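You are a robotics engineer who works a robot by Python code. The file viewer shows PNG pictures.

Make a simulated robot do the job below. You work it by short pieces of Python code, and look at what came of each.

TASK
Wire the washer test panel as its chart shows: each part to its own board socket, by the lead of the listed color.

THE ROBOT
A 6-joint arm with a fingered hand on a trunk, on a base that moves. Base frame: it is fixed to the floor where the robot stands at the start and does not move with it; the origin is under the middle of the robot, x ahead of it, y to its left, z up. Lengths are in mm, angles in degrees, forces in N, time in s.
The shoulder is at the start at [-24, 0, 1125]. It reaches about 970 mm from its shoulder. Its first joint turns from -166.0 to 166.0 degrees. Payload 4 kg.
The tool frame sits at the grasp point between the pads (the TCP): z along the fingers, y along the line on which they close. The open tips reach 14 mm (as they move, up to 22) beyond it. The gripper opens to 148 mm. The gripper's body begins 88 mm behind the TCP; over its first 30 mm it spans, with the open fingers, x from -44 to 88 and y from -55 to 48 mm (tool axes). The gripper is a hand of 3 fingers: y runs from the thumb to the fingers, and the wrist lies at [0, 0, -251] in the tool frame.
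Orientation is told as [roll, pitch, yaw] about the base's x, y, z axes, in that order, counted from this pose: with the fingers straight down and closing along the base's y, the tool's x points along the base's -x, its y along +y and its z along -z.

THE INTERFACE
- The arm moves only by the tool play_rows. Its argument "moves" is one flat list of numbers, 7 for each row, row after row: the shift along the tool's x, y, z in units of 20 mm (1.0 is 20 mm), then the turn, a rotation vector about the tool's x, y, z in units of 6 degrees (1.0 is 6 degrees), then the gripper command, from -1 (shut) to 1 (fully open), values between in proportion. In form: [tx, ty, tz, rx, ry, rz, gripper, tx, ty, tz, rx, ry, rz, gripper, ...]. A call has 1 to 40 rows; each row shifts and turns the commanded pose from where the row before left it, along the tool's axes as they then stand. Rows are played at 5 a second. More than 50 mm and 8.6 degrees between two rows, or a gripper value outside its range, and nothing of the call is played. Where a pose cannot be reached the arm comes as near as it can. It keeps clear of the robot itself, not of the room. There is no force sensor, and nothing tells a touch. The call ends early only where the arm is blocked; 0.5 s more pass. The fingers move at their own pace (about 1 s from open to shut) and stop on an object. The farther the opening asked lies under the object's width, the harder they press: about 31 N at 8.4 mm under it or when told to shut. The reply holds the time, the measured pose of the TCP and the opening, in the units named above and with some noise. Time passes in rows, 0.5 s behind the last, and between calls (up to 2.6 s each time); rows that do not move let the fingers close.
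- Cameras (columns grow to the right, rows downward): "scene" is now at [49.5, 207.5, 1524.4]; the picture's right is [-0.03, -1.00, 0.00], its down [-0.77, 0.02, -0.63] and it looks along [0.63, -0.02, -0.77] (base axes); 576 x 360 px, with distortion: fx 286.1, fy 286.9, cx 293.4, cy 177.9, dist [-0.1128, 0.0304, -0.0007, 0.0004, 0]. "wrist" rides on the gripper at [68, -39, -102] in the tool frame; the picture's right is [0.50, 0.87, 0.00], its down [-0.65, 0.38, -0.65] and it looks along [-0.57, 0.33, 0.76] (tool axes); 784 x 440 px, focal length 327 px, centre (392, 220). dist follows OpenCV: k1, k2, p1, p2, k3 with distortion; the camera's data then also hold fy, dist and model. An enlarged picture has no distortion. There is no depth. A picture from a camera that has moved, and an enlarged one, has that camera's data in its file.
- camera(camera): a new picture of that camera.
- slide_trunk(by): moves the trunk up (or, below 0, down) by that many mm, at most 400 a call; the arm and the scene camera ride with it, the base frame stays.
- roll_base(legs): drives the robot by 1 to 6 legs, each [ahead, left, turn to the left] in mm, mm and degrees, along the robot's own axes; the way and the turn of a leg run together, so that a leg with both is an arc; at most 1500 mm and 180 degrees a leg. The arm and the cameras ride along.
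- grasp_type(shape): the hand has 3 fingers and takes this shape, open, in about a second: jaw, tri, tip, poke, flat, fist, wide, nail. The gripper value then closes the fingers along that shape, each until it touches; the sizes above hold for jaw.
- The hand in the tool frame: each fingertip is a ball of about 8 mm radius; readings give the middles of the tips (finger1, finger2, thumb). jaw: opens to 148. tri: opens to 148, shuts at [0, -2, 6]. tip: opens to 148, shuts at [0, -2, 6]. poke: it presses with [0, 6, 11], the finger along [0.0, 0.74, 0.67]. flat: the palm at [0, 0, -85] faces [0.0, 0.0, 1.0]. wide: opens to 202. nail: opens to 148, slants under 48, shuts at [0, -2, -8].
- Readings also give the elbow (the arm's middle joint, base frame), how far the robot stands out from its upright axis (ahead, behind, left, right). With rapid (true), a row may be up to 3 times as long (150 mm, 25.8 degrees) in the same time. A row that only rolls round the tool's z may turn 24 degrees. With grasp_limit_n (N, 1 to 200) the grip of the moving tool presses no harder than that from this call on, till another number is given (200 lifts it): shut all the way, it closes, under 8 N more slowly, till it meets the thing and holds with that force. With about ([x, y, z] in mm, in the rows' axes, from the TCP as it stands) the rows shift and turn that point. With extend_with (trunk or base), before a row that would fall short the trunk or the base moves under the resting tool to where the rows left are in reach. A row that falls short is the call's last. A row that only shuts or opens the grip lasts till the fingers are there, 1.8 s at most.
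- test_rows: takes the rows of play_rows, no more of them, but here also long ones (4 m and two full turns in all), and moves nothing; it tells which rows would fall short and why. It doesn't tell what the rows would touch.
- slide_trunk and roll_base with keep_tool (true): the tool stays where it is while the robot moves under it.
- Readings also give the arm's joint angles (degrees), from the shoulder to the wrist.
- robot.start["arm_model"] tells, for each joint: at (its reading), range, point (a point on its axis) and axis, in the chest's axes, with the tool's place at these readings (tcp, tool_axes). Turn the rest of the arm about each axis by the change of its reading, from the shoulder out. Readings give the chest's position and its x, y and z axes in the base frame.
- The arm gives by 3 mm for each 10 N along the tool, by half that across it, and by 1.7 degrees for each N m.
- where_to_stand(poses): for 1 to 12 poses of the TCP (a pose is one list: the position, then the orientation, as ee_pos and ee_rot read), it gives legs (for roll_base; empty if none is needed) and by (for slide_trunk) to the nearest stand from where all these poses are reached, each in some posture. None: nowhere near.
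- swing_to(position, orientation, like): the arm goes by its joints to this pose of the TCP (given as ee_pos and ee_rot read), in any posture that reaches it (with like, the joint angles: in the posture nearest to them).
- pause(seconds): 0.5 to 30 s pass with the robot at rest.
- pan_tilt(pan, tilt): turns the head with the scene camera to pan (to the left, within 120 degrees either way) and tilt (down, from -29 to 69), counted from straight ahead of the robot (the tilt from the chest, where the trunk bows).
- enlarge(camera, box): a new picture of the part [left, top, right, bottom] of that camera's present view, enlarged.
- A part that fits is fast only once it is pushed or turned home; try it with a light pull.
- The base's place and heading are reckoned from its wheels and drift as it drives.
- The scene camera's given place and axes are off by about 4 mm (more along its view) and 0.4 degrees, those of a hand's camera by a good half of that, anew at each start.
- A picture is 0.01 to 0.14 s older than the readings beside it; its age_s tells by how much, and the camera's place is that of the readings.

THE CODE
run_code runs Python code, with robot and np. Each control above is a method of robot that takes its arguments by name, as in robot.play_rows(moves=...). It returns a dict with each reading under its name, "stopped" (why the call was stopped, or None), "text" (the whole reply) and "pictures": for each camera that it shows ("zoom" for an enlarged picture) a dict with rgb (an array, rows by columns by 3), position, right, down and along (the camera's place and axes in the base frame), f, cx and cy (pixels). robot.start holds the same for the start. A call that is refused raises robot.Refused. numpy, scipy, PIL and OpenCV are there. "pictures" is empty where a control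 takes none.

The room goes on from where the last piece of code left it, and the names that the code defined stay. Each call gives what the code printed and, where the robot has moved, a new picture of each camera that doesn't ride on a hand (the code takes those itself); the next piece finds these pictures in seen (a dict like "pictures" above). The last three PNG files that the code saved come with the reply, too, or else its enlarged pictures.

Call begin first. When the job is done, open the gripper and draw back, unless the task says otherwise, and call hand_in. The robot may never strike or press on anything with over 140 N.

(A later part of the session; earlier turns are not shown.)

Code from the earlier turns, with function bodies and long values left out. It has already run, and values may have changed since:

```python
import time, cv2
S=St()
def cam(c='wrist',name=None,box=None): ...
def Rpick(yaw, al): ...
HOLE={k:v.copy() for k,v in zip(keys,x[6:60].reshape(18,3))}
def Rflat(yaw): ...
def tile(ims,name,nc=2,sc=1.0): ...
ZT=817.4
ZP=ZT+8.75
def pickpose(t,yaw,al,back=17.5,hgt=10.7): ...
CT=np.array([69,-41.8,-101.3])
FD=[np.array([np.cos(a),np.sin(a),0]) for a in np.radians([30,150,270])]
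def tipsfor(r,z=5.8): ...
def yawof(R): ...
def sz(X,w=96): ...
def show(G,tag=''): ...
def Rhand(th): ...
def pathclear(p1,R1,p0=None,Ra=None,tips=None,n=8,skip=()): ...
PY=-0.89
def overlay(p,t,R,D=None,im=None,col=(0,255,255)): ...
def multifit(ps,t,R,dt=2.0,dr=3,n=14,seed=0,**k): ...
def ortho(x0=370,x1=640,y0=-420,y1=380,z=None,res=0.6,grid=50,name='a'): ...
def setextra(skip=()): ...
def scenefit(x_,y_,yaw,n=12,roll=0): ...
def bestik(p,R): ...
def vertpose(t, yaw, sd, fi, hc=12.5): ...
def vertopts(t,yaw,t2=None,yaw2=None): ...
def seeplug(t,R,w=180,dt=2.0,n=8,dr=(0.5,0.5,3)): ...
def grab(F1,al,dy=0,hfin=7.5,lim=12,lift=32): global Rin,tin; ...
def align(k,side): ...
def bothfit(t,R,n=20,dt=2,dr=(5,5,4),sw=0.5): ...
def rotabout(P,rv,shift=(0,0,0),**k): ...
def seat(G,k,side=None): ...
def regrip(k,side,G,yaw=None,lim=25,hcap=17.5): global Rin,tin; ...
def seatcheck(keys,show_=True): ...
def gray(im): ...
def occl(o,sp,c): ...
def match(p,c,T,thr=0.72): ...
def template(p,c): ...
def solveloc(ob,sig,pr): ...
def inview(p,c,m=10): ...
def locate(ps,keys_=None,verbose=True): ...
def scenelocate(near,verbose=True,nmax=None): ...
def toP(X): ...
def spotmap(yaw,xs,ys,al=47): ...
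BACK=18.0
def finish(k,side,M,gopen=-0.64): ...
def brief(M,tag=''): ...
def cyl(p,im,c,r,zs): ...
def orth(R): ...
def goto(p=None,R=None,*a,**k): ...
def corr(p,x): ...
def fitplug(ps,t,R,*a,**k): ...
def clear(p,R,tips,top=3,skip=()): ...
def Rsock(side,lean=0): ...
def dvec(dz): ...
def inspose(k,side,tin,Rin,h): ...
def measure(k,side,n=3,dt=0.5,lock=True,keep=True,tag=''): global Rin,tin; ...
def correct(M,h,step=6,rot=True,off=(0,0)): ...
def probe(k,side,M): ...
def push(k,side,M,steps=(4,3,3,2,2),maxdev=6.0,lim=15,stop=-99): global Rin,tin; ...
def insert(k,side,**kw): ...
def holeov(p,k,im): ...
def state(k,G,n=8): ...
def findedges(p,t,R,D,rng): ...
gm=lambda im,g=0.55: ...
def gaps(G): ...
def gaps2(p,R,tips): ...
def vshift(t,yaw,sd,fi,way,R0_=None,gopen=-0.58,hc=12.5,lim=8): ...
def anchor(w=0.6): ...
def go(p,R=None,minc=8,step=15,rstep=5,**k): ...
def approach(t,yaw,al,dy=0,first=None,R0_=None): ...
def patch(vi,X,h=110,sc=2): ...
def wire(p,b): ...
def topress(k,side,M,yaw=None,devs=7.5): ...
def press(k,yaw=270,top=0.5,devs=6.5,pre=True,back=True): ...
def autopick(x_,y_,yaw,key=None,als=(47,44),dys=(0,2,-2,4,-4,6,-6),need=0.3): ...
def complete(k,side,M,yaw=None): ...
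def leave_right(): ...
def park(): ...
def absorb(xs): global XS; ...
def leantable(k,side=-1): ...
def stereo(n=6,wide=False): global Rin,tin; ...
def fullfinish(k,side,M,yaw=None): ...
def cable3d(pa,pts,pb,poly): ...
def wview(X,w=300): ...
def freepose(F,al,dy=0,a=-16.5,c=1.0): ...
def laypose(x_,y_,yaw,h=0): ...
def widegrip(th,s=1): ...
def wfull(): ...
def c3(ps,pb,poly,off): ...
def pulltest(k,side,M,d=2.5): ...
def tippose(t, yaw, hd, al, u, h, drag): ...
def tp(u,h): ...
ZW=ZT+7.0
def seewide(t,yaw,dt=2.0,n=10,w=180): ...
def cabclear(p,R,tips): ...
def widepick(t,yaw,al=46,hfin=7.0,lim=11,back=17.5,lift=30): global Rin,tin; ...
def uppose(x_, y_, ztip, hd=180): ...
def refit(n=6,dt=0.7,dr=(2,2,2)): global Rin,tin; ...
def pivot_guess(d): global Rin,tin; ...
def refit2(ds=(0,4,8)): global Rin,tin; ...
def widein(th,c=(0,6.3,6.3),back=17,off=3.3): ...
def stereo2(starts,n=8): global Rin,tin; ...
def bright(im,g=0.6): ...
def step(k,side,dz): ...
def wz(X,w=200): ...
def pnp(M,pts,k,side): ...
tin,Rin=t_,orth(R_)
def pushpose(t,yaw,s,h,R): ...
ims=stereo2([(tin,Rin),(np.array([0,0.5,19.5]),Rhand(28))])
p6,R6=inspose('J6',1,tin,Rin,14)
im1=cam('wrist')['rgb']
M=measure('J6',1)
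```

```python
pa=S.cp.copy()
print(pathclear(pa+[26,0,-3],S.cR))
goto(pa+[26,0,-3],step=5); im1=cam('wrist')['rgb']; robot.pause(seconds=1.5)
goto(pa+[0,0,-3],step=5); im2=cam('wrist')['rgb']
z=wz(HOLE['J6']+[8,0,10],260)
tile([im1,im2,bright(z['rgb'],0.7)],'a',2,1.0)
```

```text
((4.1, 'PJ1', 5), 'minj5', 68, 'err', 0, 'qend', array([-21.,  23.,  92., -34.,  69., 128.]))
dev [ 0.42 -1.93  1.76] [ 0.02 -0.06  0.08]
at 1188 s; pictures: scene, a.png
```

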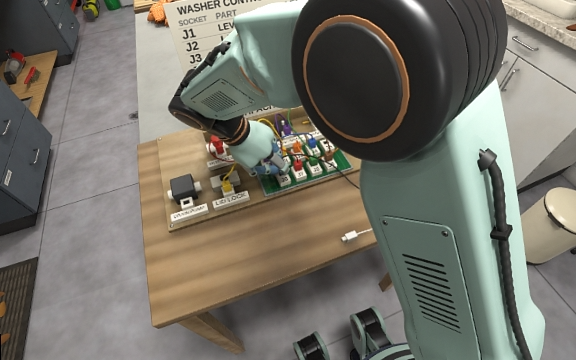

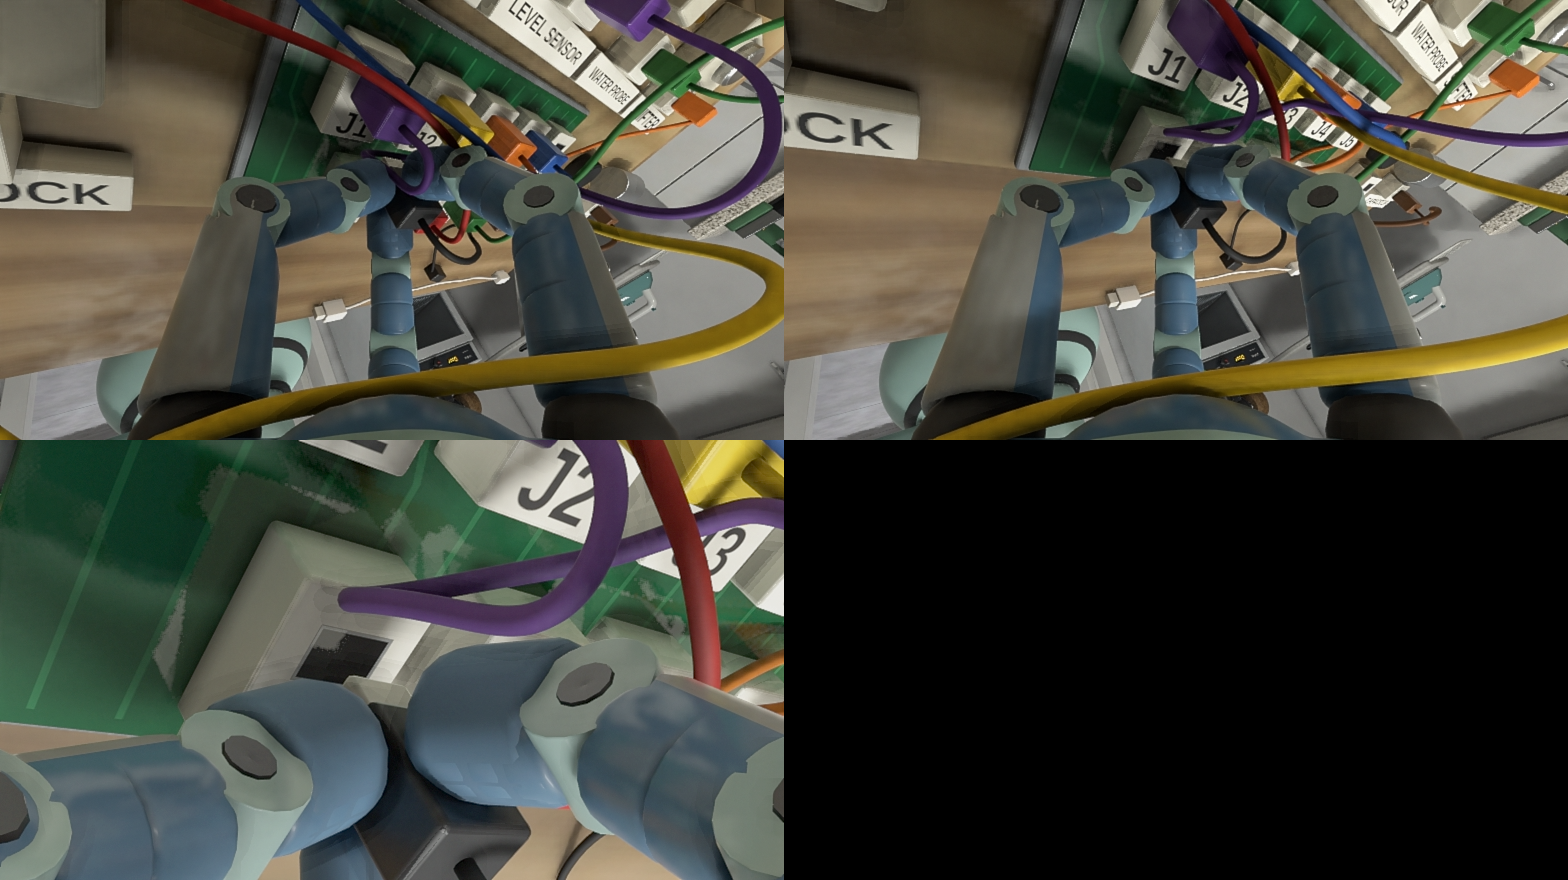

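```python
S.gam=0.7; S.gain=1.15
M=align('J6',1); im0=M['im']; z0=wz(HOLE['J6']+[8,0,10],260)['rgb']
M=probe('J6',1,M); z1=wz(HOLE['J6']+[8,0,10],260)['rgb']
tile([im0,z0,M['im'],z1],'a',2,0.9); print(M['slip'])
```

```text
tip [0.1 0.8 9. ] rot [-1.  0. -1.] bz 0.7 q 55 n 5
 tip [-0.4 -0.4  7.7] rot [-0.  0. -0.] bz 0.4 q 58 n 5
 tip [-0.  -0.2  3. ] rot [-0. -0.  0.] bz 0.8 q 66 n 6
probe tip [ 0.1  0.1 -1.8] rot [-0. -0.  0.] bz 1.8 q 49 n 6
[-0.06  0.26 -0.12]
at 1190 s; pictures: scene, a.png
```

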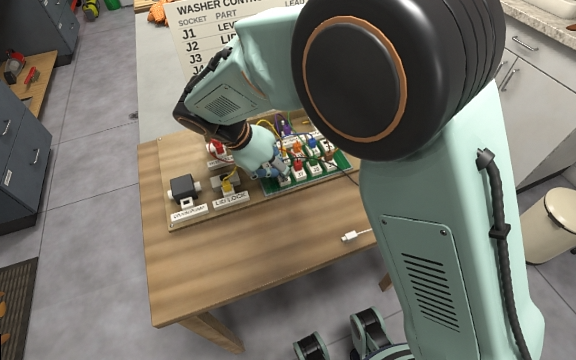

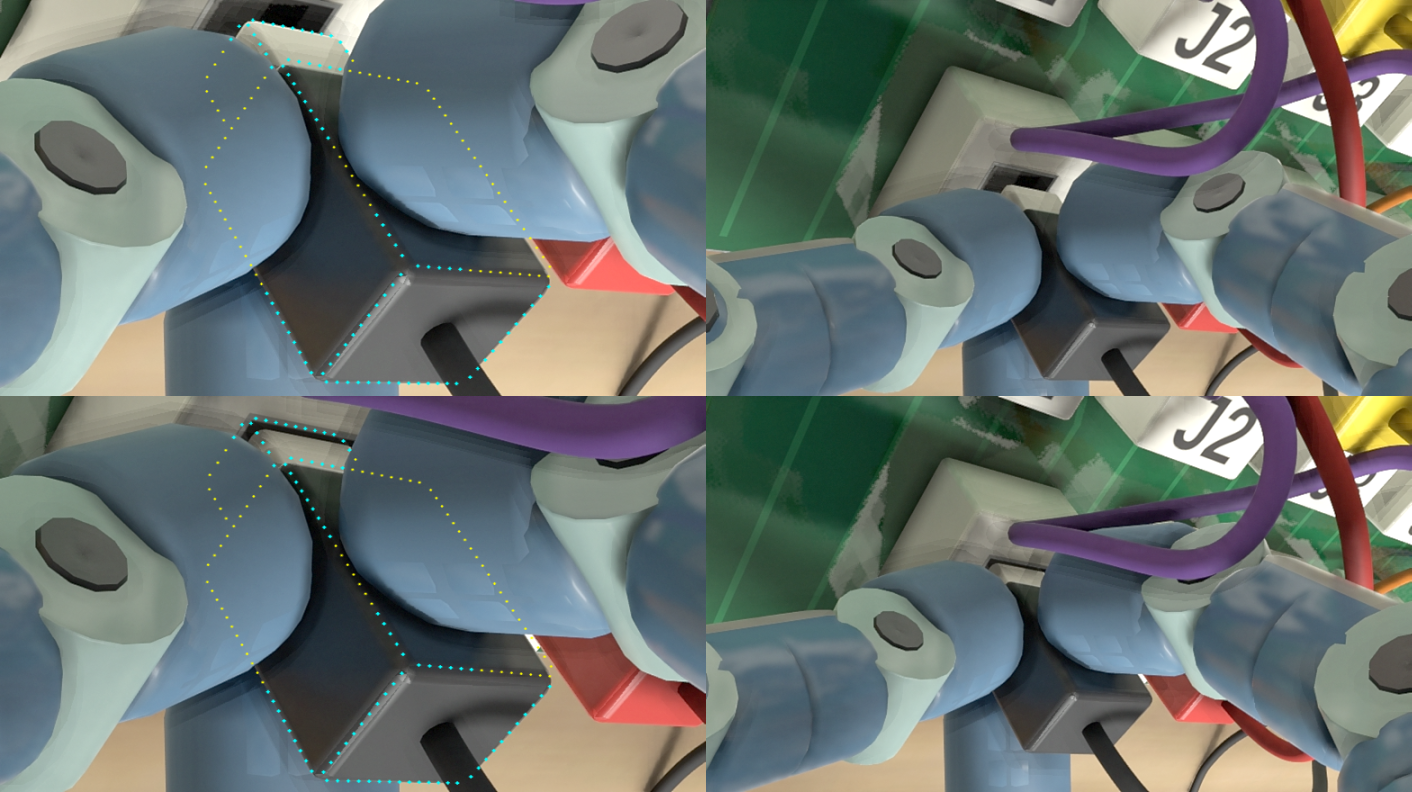

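```python
M=push('J6',1,M,lim=16)
z1=wz(HOLE['J6']+[8,0,10],260)['rgb']; tile([M['im'],z1],'a',2,0.9); print(clear(M['pt'],M['Rt'],S.tips,2))
```

```text
push tip [ 0.5  0.3 -3.4] rot [-3. -1. -0.] bz 3.6 q 53 n 6
push tip [ 0.5  0.1 -4.7] rot [-3. -1. -0.] bz 5.1 q 59 n 6
push tip [-0.8  0.4 -7.3] rot [-3.  3. -0.] bz 5.0 q 41 n 6
push tip [-0.5  0.1 -8. ] rot [-3.  2. -1.] bz 5.9 q 40 n 3
push tip [ 0.8 -1.6 -6.3] rot [-3.  2. -1.] bz 9.3 q 41 n 0
force dev 8.5 slip [-0.78  2.56 -1.13]
[(0.7, 'J6', 2), (11.4, 'J1', 5)]
at 1194 s; pictures: scene, a.png
```

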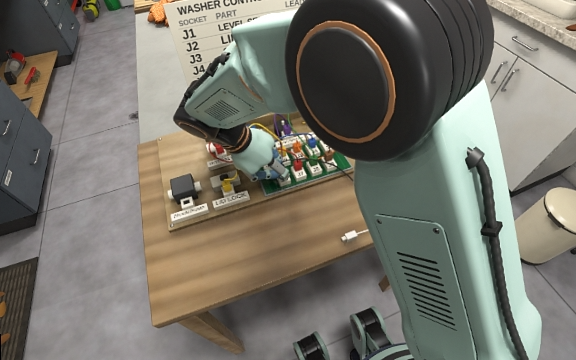

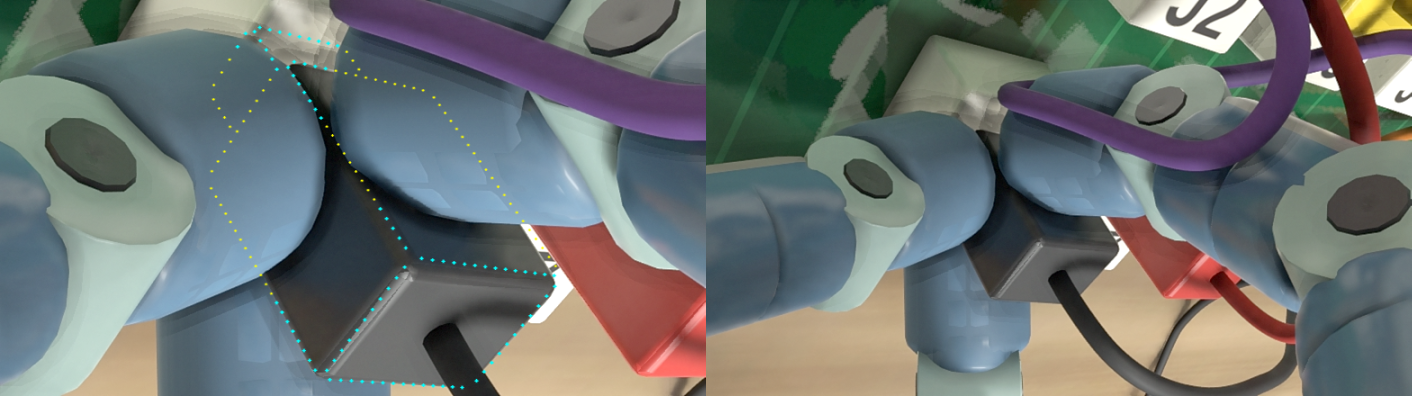

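```python
M['dev']=6.3; M2=pulltest('J6',1,M)
if M2['e'][2]<-6.5 and M2['n']>0:
    M['e'][2]=M2['e'][2]; ims=topress('J6',1,M); tile(ims+[cam('wrist')['rgb']],'a',2,0.8)
else: tile([M2['im']],'a',1)
```

```text
pull tip [-0.5  0.6 -8.3] rot [-0.  2. -0.] bz 0.3 q 39 n 7
hand rose 0.97 of 2.5
press (height,dev) [(1.6, 2.9), (1.0, 5.2), (0.6, 7.9)] w 5.1
J6 seat [-0.13 -0.01  0.02] [-0.4   1.57  0.59] 132.5 208
at 1209 s; pictures: scene, a.png
```

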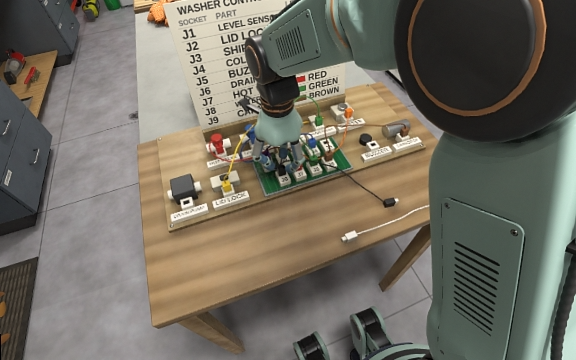

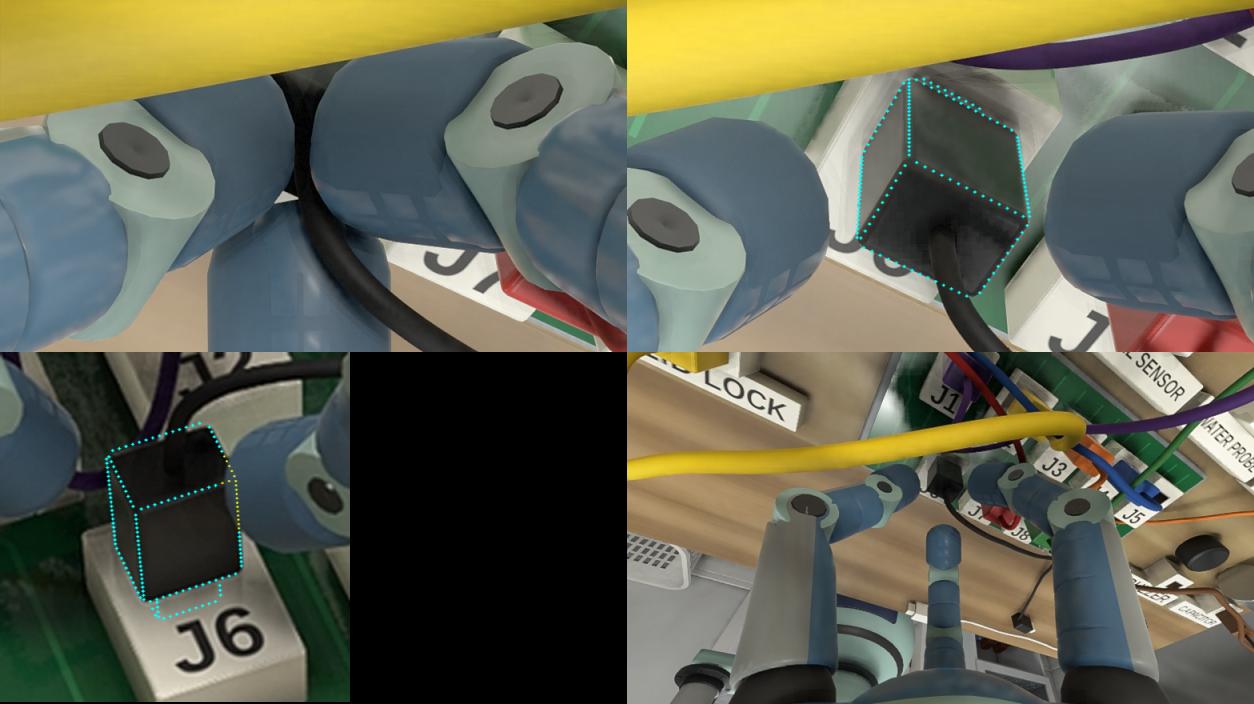

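```python
S.gam=1.0
goto(S.cp+[-3,0,25],step=8); goto(S.cp+[-12,0,85],step=15); anchor(); go([540,-60,1050],Rpick(160,0),step=30,rstep=7); go([540,-200,1060],Rpick(220,0),step=30,rstep=7); park()
o=ortho(380,780,-420,300,res=0.6); ims=seatcheck(['J6','J1','J2','lid','cold','hot','J7'])
```

```text
J6 seat [-0.01 -0.03  0.22] [-0.13 -0.82  0.82] 76.9 133
J1 seat [0.   0.02 0.13] [-0.23 -3.15  0.81] 78.4 135
J2 seat [-0.01 -0.03  0.4 ] [ 0.33 -1.21  0.74] 62.1 116
lid seat [-0.   -0.04  0.37] [-0.04 -2.43  1.1 ] 84.8 154
cold seat [0.01 0.05 0.32] [-0.56 -2.6   0.02] 88.8 146
hot seat [0.   0.07 0.55] [-1.24 -2.57 -0.46] 99.1 146
J7 seat [-0.02 -0.04  0.41] [-0.28 -1.22  1.26] 75.6 141
at 1218 s; pictures: scene, a.png
```

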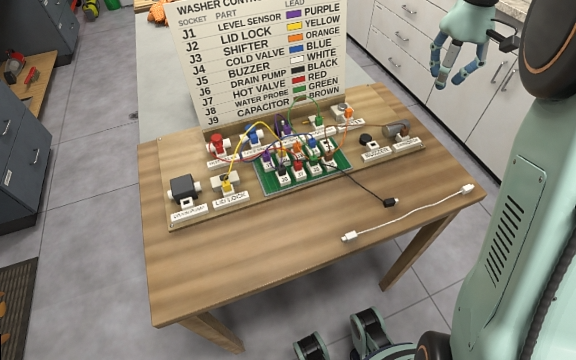

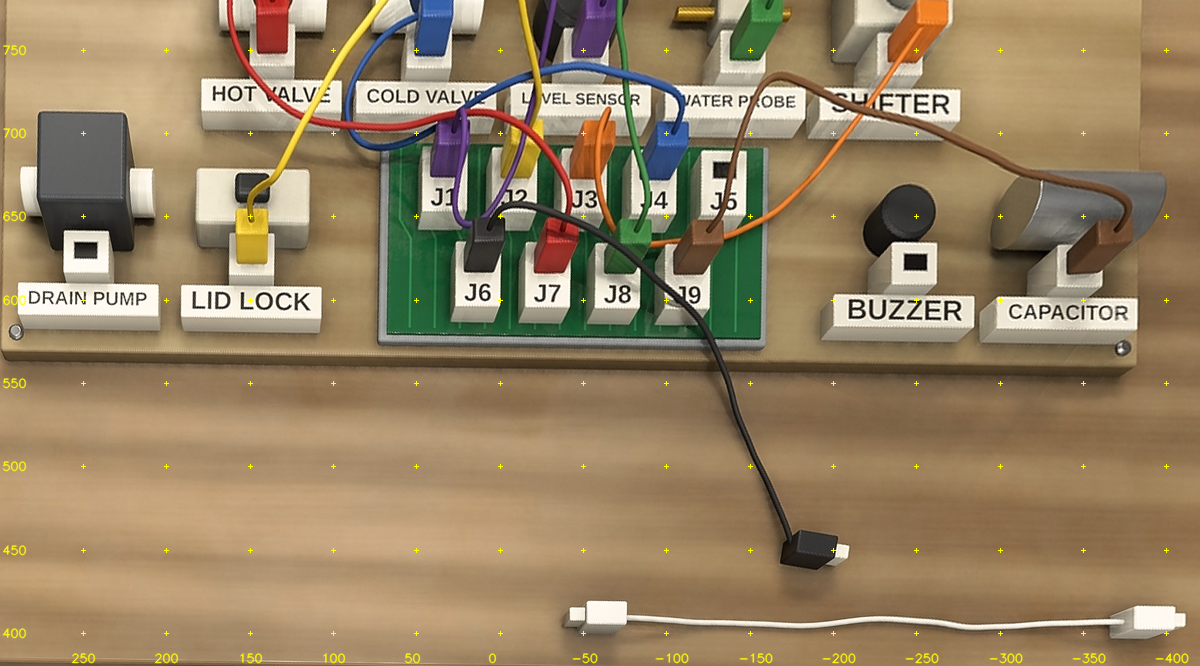

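```python
F=scenefit(447,-199,265); yw=yawof(F['R']); t0=F['t'].copy(); hd=yw-90; drag=yw+90
goto(g=-0.5); p,R=tippose(t0,yw,hd,33,3.5,27.7,drag); print(clear(p+[25,0,-3],R,tipsfor(8),3),pathclear(p+[0,0,110],R))
go(p+[0,0,110],R,step=30,rstep=7); go(p+[0,0,22],R,step=15)
F1=seeplug(t0,Rflat(yw),dt=2.5,n=12)
p,R=tippose(F1['t'],yawof(F1['R']),hd,33,3.5,27.7,drag); goto(p+[0,0,8],R,step=6)
F2=seeplug(F1['t'],F1['R'],dt=1,n=8); tile([F['im'],F1['im'],F2['im']],'a',3,0.7)
```

```text
scenefit [ 447.81 -197.    826.15] [  1.51   0.78 -99.17] 102.8 187
[(14.5, 'table', 7), (47.3, 'panel', -36), (49.9, 'board', -36)] ((122.3, 'table', 7), 'minj5', 82, 'err', 0, 'qend', array([ 22.,  13.,  97.,  -3.,  92., -13.]))
plug [ 445.11 -197.26  824.94] d [-2.71 -0.26 -1.21] rpy [  0.12  -0.34 -99.84] 93.8 122
plug [ 444.71 -197.29  824.79] d [-0.4  -0.03 -0.15] rpy [  0.04  -0.46 -99.95] 99.4 132
at 1224 s; pictures: scene, a.png
```

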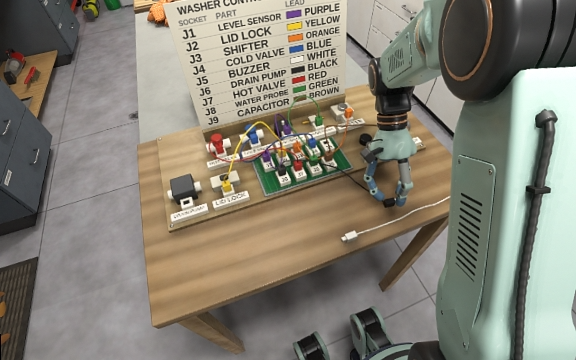

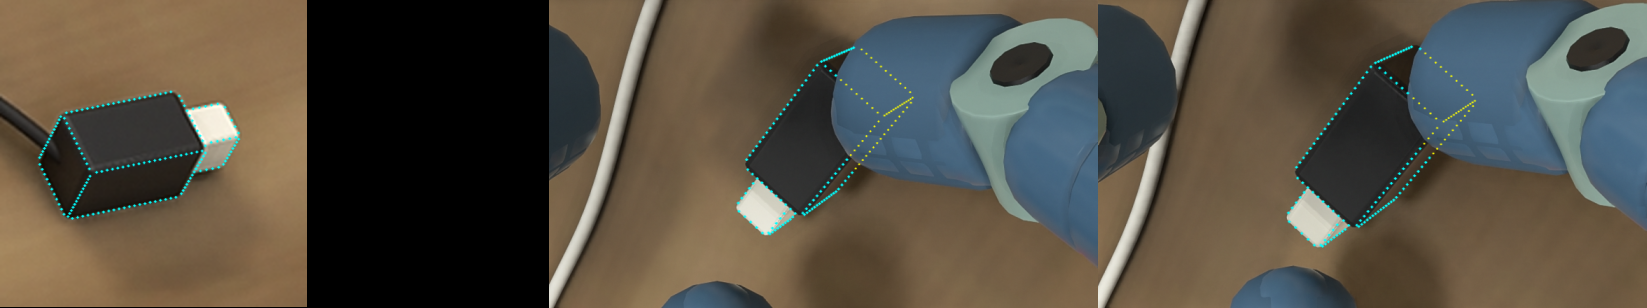

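```python
t2=F2['t']; y2=yawof(F2['R']); dz=np.array([0,0,np.clip(t2[2]-ZP,-2,2)])
goto(g=-1,grasp_limit_n=10,quiet=True)
def tp(u,h): p,R=tippose(t2,y2,y2-90,33,u,h,y2+90); return p+dz,R
for u,h in ((3.5,26.5),(10,27.1),(18.5,26.4),(24,25.6),(26.5,24.5)): goto(*tp(u,h),step=2.2)
im=wz(t2-F2['R'][:,0]*8,200)['rgb']
goto(*tp(26.5,48),step=4); goto(g=-0.5); tw=t2+Rflat(y2+90)[:,0]*16
tile([im,wz(tw-F2['R'][:,0]*8,240)['rgb'],sz(tw,96)['rgb']],'a',3,0.7)
```

```text
dev [1.4  0.91 2.63] [-0.23 -0.16 -0.15]
dev [0.13 0.12 3.08] [-0.08  0.12 -0.15]
at 1233 s; pictures: scene, a.png
```

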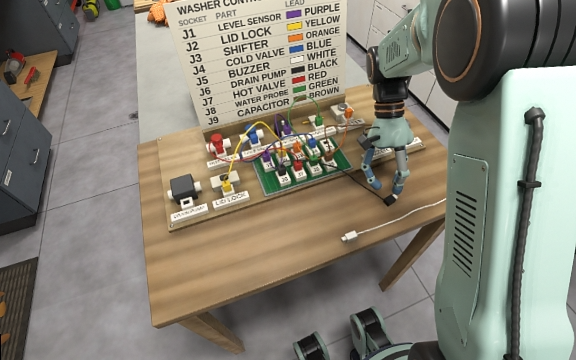

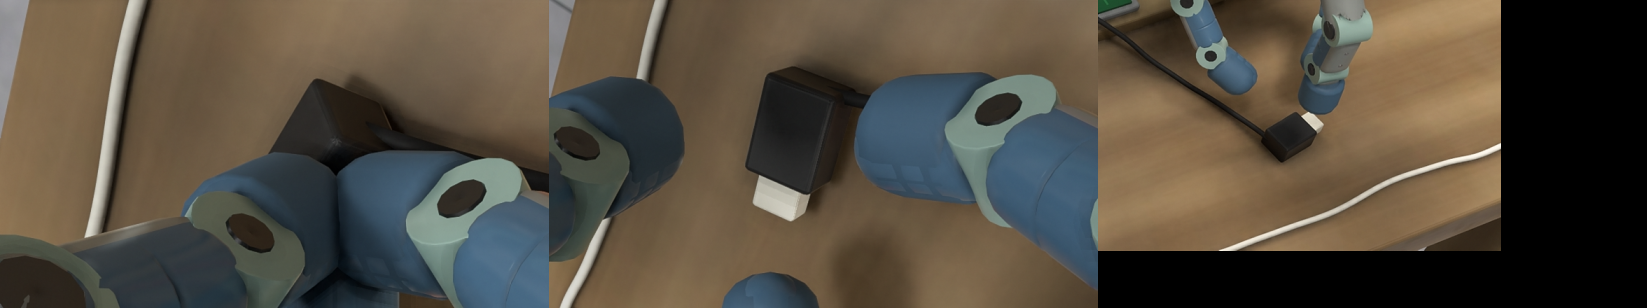

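```python
Fs=scenefit(458,-200,282,roll=90,n=20); yw=yawof(Fs['R']); tw=np.array([Fs['t'][0]-3,Fs['t'][1]-0.3,ZW])
p,R=tippose(tw,yw,yw-90,33,0,24.2,yw+90); goto(p+[0,0,12],R,step=8,rstep=5)
F2=seewide(tw,yw,dt=1.5,n=12); tile([Fs['im'],F2['im']],'a',2,0.8)
```

```text
scenefit [ 457.49 -202.16  824.4 ] [ 90.05   0.32 -80.15] 104.0 189
wide [ 455.45 -203.65  821.39] d [ 0.96 -1.19 -3.01] rpy [ 88.69  -0.87 -80.21] 86.3 135
at 1235 s; pictures: scene, a.png
```

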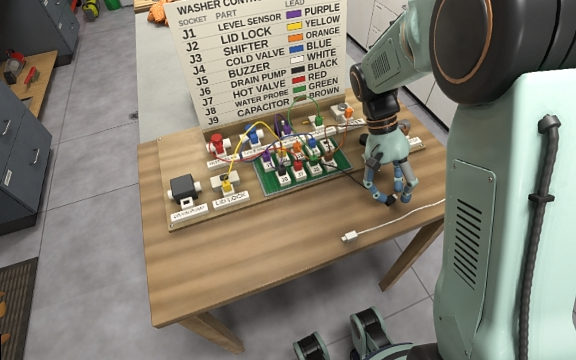

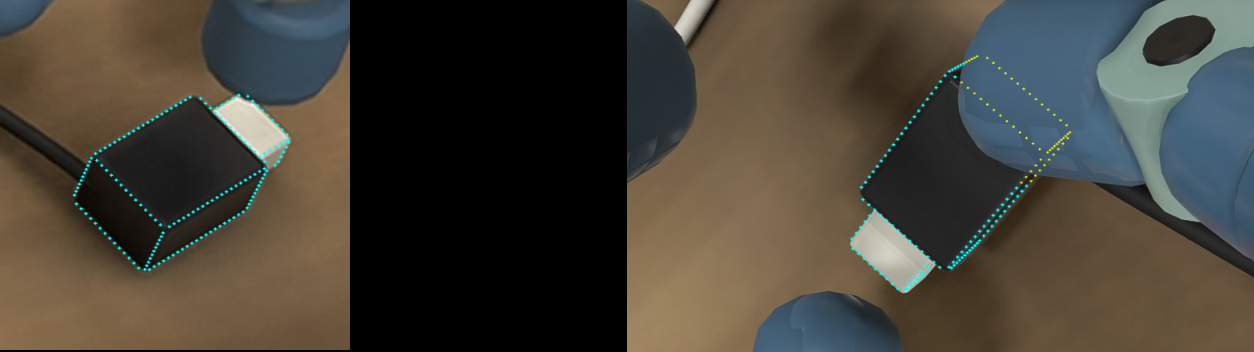

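```python
tw=np.array([454.7,-202.6,ZW]); yw=279.8
goto(g=-1,grasp_limit_n=10,quiet=True)
p,R=tippose(tw,yw,yw-90,33,0,22.6,yw+90); goto(p,R,step=3); print(S.log[-1][0])
P=tw-Rflat(yw)[:,0]*20; Rr=Rflat(-55); print(pathclear(P+Rr@(p-P),Rr@R))
rotabout(P,[0,0,-55]); print(S.log[-1][0])
goto(S.cp+[0,0,25],step=5); goto(g=-0.5); tw2=P+Rr@(tw-P)
tile([wz(tw2,260)['rgb'],sz(tw2,96)['rgb']],'a',2,0.9); print(tw2)
```

```text
[-0.53  0.06  0.26]
((13.0, 'table', 8), 'minj5', 74, 'err', 0, 'qend', array([ 32.,  22., 105.,  13.,  76.,   5.]))
[-0.53  0.06  0.26]
[ 437.1  -196.98  824.4 ]
at 1244 s; pictures: scene, a.png
```

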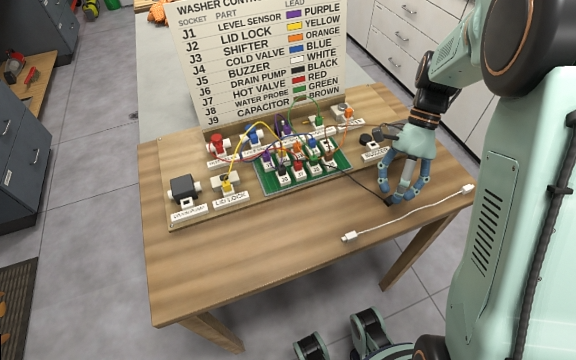

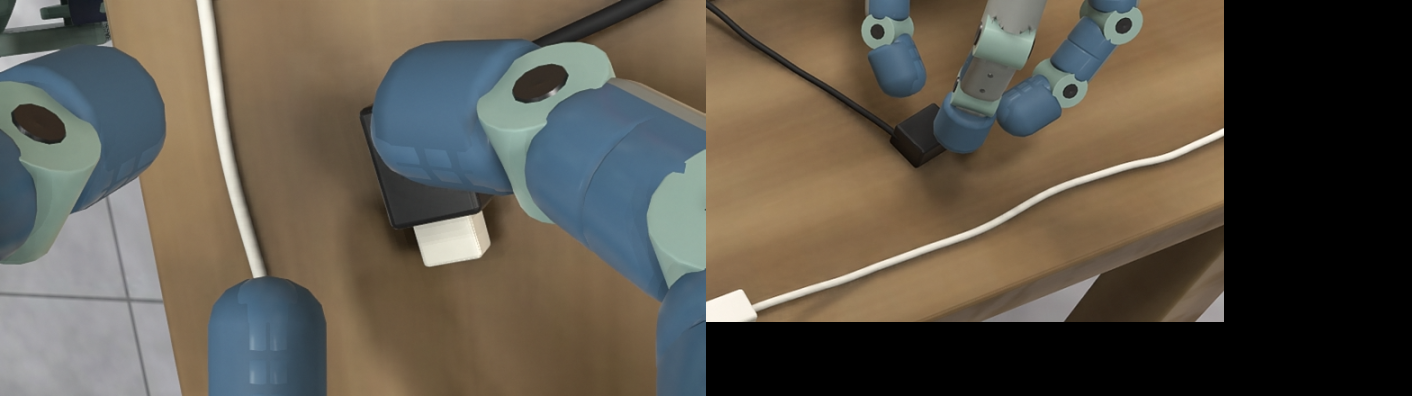

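```python
p,R=tippose(tw,yw,yw-90,33,0,24,yw+90); goto(p+[0,0,12],R,step=8,rstep=6)
F2=seewide(tw,yw,dt=1.0,n=10)
goto(g=-1,grasp_limit_n=10,quiet=True); p,R=tippose(tw,yw,yw-90,33,0,22.6,yw+90); goto(p,R,step=3,quiet=True); ds=[]
for i in range(4):
    goto(S.cp+[0,0,-1.0],step=1,quiet=True); ds.append(S.log[-1][0][2].round(1))
    if i>=1 and ds[-1]+ds[-2]>3.0: break
print(ds)
rotabout(P,[0,0,-55]); im=wz(tw2,260)['rgb']
goto(S.cp+[0,0,28],step=5); goto(g=-0.5)
tile([im,wz(tw2,260)['rgb'],sz(tw2,96)['rgb']],'a',3,0.7)
```

```text
wide [ 454.6 -204.7  820.9] d [-0.1 -2.1 -3.5] rpy [ 88.72  -0.91 -80.03] 88.3 143
[np.float64(1.0), np.float64(1.7), np.float64(2.6)]
dev [-2.37 -0.3  -0.75] [-0.14 -0.14 -0.  ]
at 1257 s; pictures: scene, a.png
```

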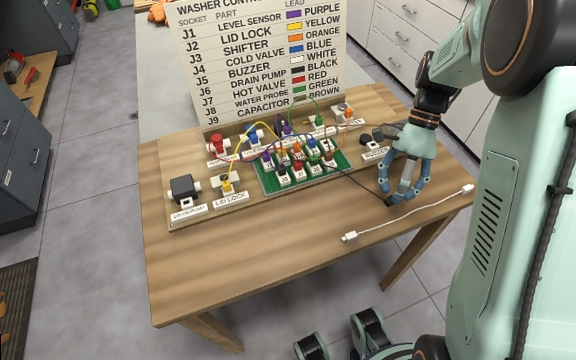

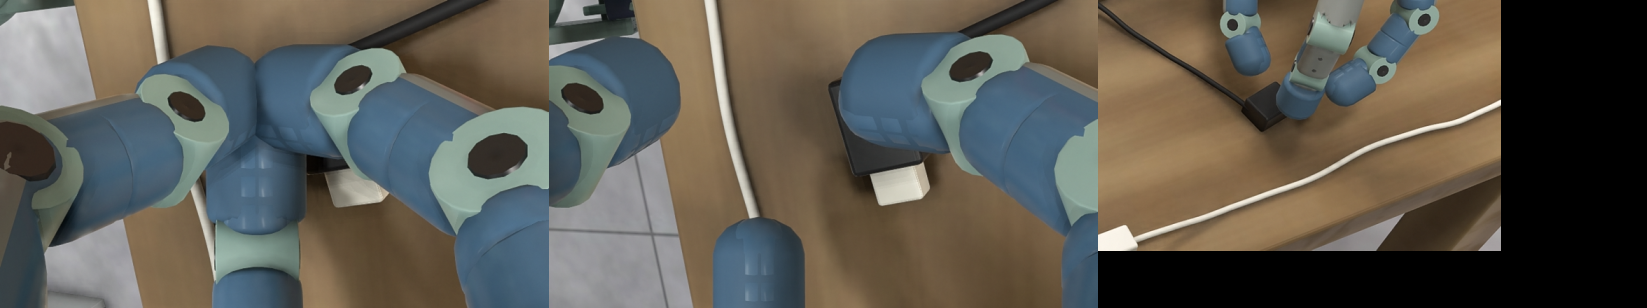

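```python
goto(g=-0.8,quiet=True); R=Rpick(yw-90,40); c1=S.tips[0]+2.2*FD[0]+[0,0,1.5]
def fpose(ax,lat,h): return np.array([tw[0],tw[1],ZT+h-1.3])+Rflat(yw)[:,0]*ax+Rflat(yw+90)[:,0]*lat-R@c1
goto(fpose(7,23,50),R,step=8,rstep=6); goto(fpose(7,23,12.5),R,step=5); im0=wz(tw,260)['rgb']
goto(fpose(7,16,12.5),R,step=3)
P=tw-Rflat(yw)[:,0]*19; rotabout(P,[0,0,-52]); im=wz(tw2,260)['rgb']
goto(S.cp+Rflat(yw-52+90)[:,0]*5+[0,0,3],step=3); goto(S.cp+[0,0,40],step=6); goto(g=-0.5)
tile([im0,im,wz(tw2,260)['rgb'],sz(tw2,96)['rgb']],'a',2,0.8)
```

```text
at 1270 s; pictures: scene, a.png
```

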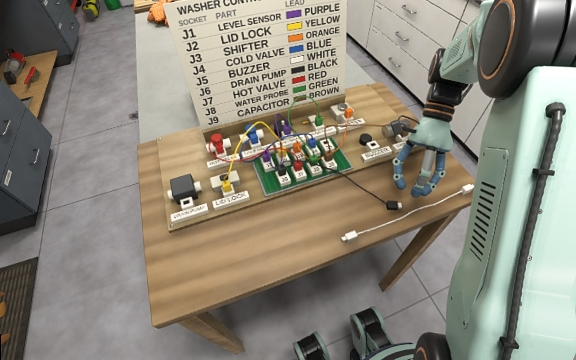

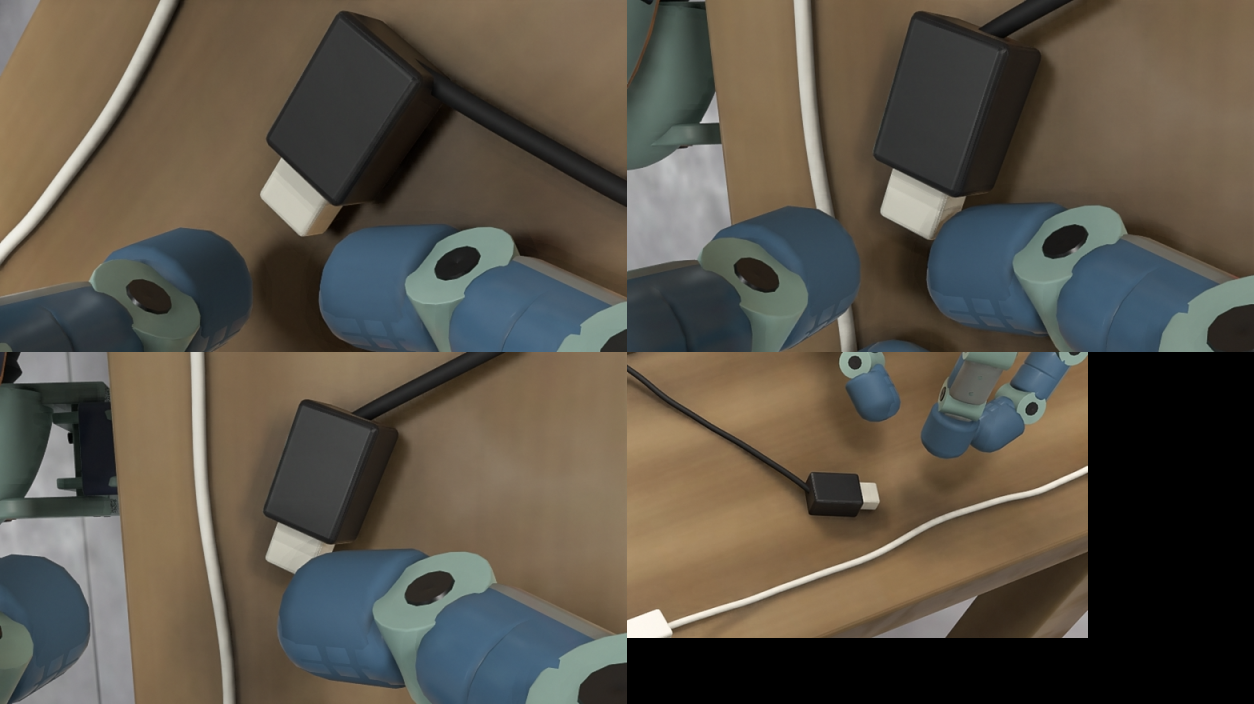

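```python
anchor(); Fs=scenefit(437,-200,243,roll=90,n=20); yw=yawof(Fs['R'])
pp,Rp=pickpose(Fs['t'],yw,46,hgt=12.5,back=BACK); print(clear(pp,Rp,tipsfor(23.5),3,('table',)),cabclear(pp,Rp,tipsfor(23.5)),pathclear(pp+[-15,10,65],Rp))
assert Fs['inl']>70
G=widepick(Fs['t'],yw)
```

```text
scenefit [ 436.36 -198.91  824.4 ] [  91.26   -1.07 -116.28] 96.7 200
[(40.3, 'wL', -50), (48.6, 'panel', -36), (54.6, 'board', -36)] [(77, 'yellow', -251, [626.0, 35.0, 973.0]), (79, 'brown', -170, [612.0, -97.0, 907.0]), (81, 'green', -170, [610.0, -60.0, 896.0])] ((42.0, 'table', 8), 'minj5', 71, 'err', 0, 'qend', array([ -4.,   7., 125., -42.,  71., -33.]))
wide [ 436.34 -202.06  824.03] d [-0.01 -3.16 -0.37] rpy [  89.94   -0.6  -115.75] 100.1 162
wide [ 436.32 -201.67  824.07] d [-0.03  0.39  0.04] rpy [  90.4    -0.53 -115.39] 104.3 159
closed 12.8 [ 14.1   5.2   5.3 -14.2   5.2   5.1  -0.2  -9.5   4.8]
lifted 12.1 [ 14.1   5.2   5.3 -14.2   5.2   5.1  -0.5  -5.5   3.6]
 inhand t [-0.62 -0.82 22.5 ] axis [ 0.01 -0.58  0.81] theta 35.7 thin [-0.02 -0.81 -0.58] 57.3 78
at 1282 s; pictures: scene, a.png
```

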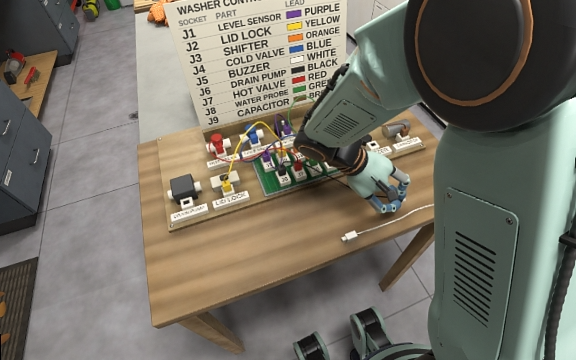

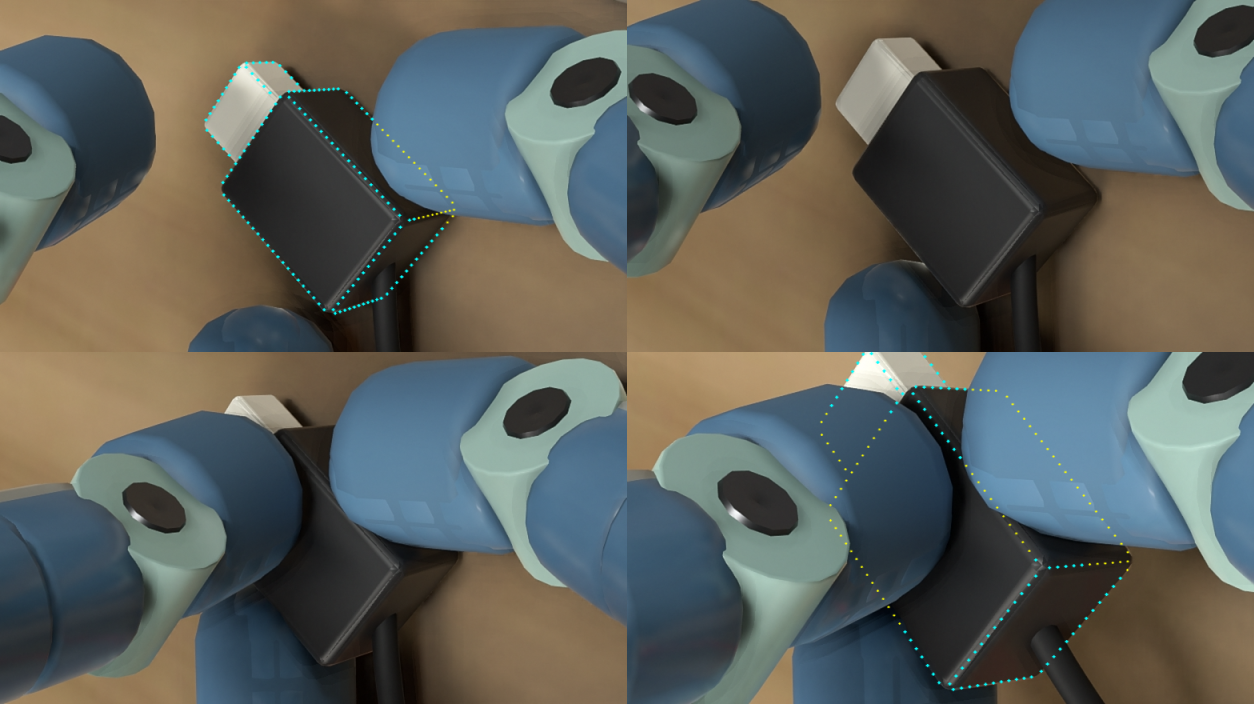

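```python
Rin=orth(Rin); HD=262
go([470,-175,875],Rpick(255,15),step=12,rstep=6)
p,R=uppose(485,-165,ZT+22,HD); print(pathclear(p,R)); go(p,R,step=12,rstep=6)
im=refit()
p,R=uppose(485,-165,ZT+4,HD); goto(p,R,step=6)
goto(g=-1,grasp_limit_n=7,quiet=True); devs=[]
for i in range(6):
    goto(S.cp+[0,0,-1.5],step=1.5,quiet=True); devs.append(S.log[-1][0].round(1))
    if i>=2 and S.log[-1][0][2]>1.5: break
print(devs,S.cp[2]-p[2]); f=Rflat(HD+PY)[:,0]
for dz in (0.3,0.8): goto(S.cp+f*4+[0,0,-dz],step=1.0,quiet=True); print(S.log[-1][0].round(1),S.tips.ravel())
goto(g=-1,grasp_limit_n=14,quiet=True); goto(S.cp+[0,0,20],step=4,quiet=True); print(S.tips.ravel())
z=wz(S.cp+S.cR@[0,3,12],140); Gs=[multifit([z],S.cp+S.cR@t_,S.cR@R_,dt=0.7,dr=(2,2,2),n=6) for t_,R_ in map(widein,(14,18,22,26,30))]
G=max(Gs,key=lambda G:G['inl']); tin,Rin=show(G); Rin=orth(Rin); tile([im,overlay(z,G['t'],G['R'])],'a',2,0.9)
```

```text
((29.9, 'table', 6), 'minj5', 43, 'err', 0, 'qend', array([  42.,   16.,  115.,   41.,   68., -148.]))
 inhand t [-0.19 -0.44 22.53] axis [ 0.   -0.58  0.81] theta 35.5 thin [ 0.   -0.81 -0.58] 53.0 67
[array([-0.1, -0.4, -0.2]), array([-0.2, -0.1,  0.3]), array([-1.7,  0.1, -0.4]), array([-0.5, -1.2,  0.7]), array([-1.4, -1. ,  1. ]), array([-1.2, -1. ,  2.1])] -9.0
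[-0.8 -1.3  0.2] [ 13.6   5.6   4.8 -14.    6.2   5.   -0.4  -4.9   3.6]
[-1.2 -0.5  0.1] [ 13.6   5.6   4.8 -13.1   5.    6.1  -0.4  -4.9   3.6]
[ 13.    4.    5.3 -13.5   3.8   4.9   0.1  -3.6   1.7]
 inhand t [22.26 -1.59  2.3 ] axis [ 0.4  -0.09  0.91] theta 24.3 thin [-0.27 -0.96  0.02] 36.7 52
at 1296 s; pictures: scene, a.png
```

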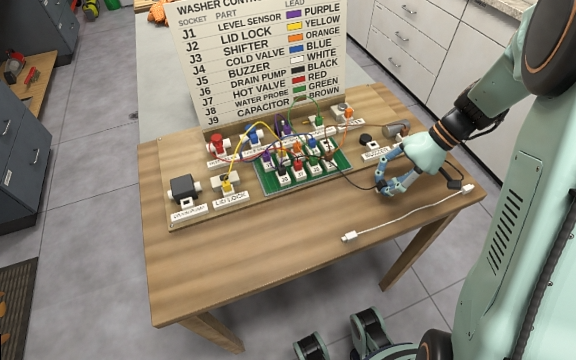

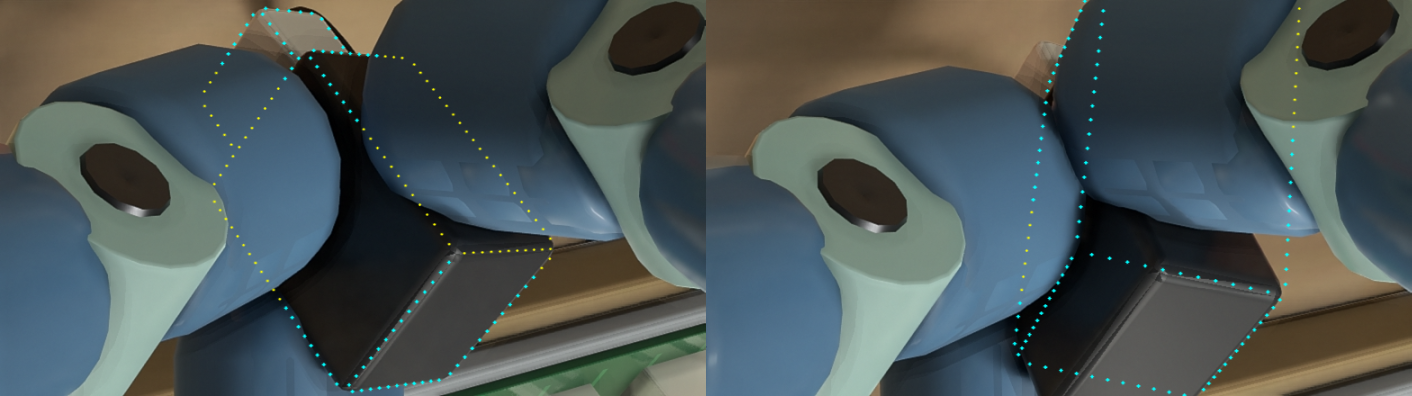

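```python
S.gam=0.7; S.gain=1.15
starts=[widein(th,back=b,off=o) for th in (16,24) for b in (13,16) for o in (4.5,6.5)]
ims=stereo2(starts,n=4); tile(ims,'a',2,1.0); print(S.tips.ravel())
```

```text
stereo [ 0.01  3.56 19.04] axis [ -3.02 -36.18  93.17] thin [  2.17 -93.22 -36.13] 67.7 116 [0.05 0.05 0.02] n 2 scene True
[ 13.    4.    5.3 -13.5   3.8   4.9   0.1  -3.6   1.7]
at 1296 s; pictures: a.png
```

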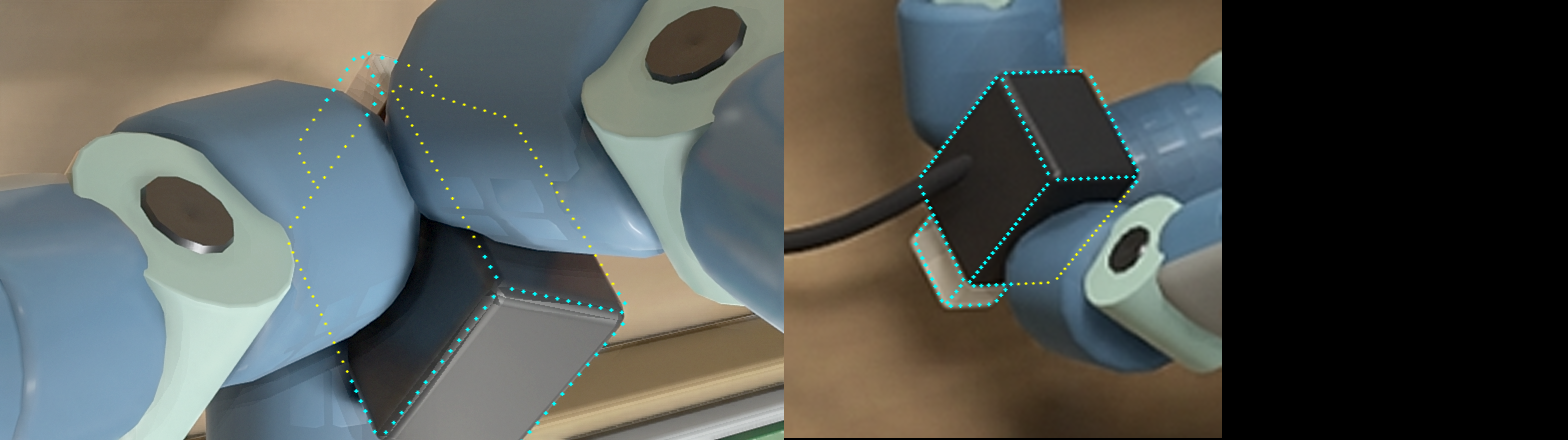

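```python
SIDE=1 if inspose('drain',1,tin,Rin,14)[1][0,2]>0 else -1
pc,Rc=inspose('drain',SIDE,tin,Rin,14); print(SIDE,pc,[clear(*inspose('drain',SIDE,tin,Rin,d),S.tips,3) for d in (-5,-9)],bestik(pc,Rc))
J6top=HOLE['J6']+[0,0,24]
for q_,R_ in (([480,-140,950],Rpick(240,0)),([490,-20,1060],Rpick(200,0)),([510,150,1020],Rpick(180,0)),([560,235,950],Rc)):
    print(np.linalg.norm(np.array(q_)-J6top).round(),pathclear(q_,R_)); go(q_,R_,step=18,rstep=6)
a=sz(np.array([600,130,900.]),170)
tile([cv2.resize(a['rgb'],None,fx=1.4,fy=1.4,interpolation=cv2.INTER_CUBIC),cam('wrist')['rgb']],'a',2,1.0); print(S.tips.ravel())
```

```text
1 [600.72 243.2  890.95] [[(5.4, 'drain', 3), (9.3, 'motor', 3), (13.1, 'labelsL', 3)], [(1.4, 'drain', 3), (8.8, 'motor', 0), (9.1, 'labelsL', 3)]] [-37.13  14.58 105.59 -31.14  35.78  58.55]
215.0 ((37.0, 'table', 3), 'minj5', 55, 'err', 0, 'qend', array([ 18.,  -6., 119.,   4.,  57., -81.]))
221.0 ((116.8, 'PJ9', -7), 'minj5', 59, 'err', 0, 'qend', array([ -3., -13., 106.,  -1.,  75., -17.]))
217.0 ((150.5, 'Plid', 6), 'minj5', 70, 'err', 0, 'qend', array([-29.,  -1., 101.,  -6.,  70.,  31.]))
233.0 ((87.7, 'motor', 6), 'minj5', 42, 'err', 0, 'qend', array([-41.,   5., 109., -29.,  42.,  58.]))
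[ 13.    4.    5.3 -12.6   5.1   4.8   0.1  -3.6   1.7]
at 1305 s; pictures: scene, a.png
```

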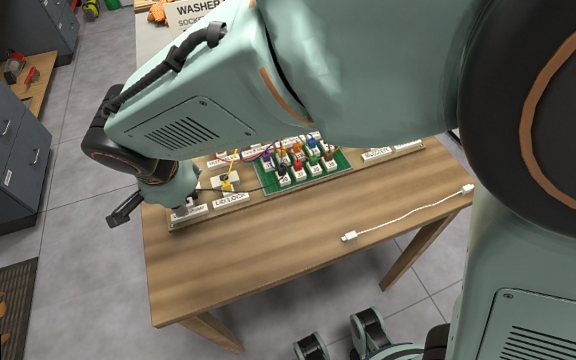

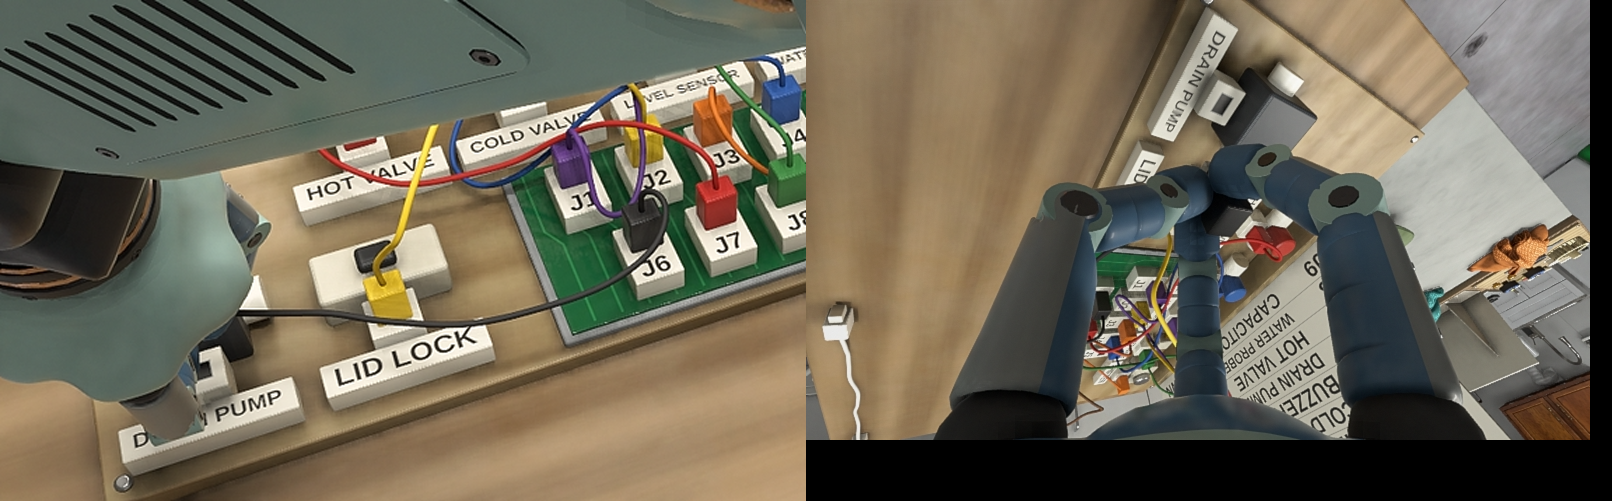

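```python
go(pc+[0,0,22],Rc,step=10); im1=cam('wrist')['rgb']; go(pc,Rc,step=6)
M=measure('drain',SIDE); print(M['slip'],S.tips.ravel())
tile([im1,cam('wrist')['rgb'],M['im'],sz(np.array([600,170,870.]),110)['rgb']],'a',2,1.0)
```

```text
tip [-1.5  0.6 14.3] rot [-0. -0.  0.] bz 0.3 q 30 n 4
[ 0.18 -0.18  0.17] [ 13.2   3.1   4.8 -13.3   4.    5.2   0.1  -3.6   1.7]
at 1308 s; pictures: scene, a.png
```

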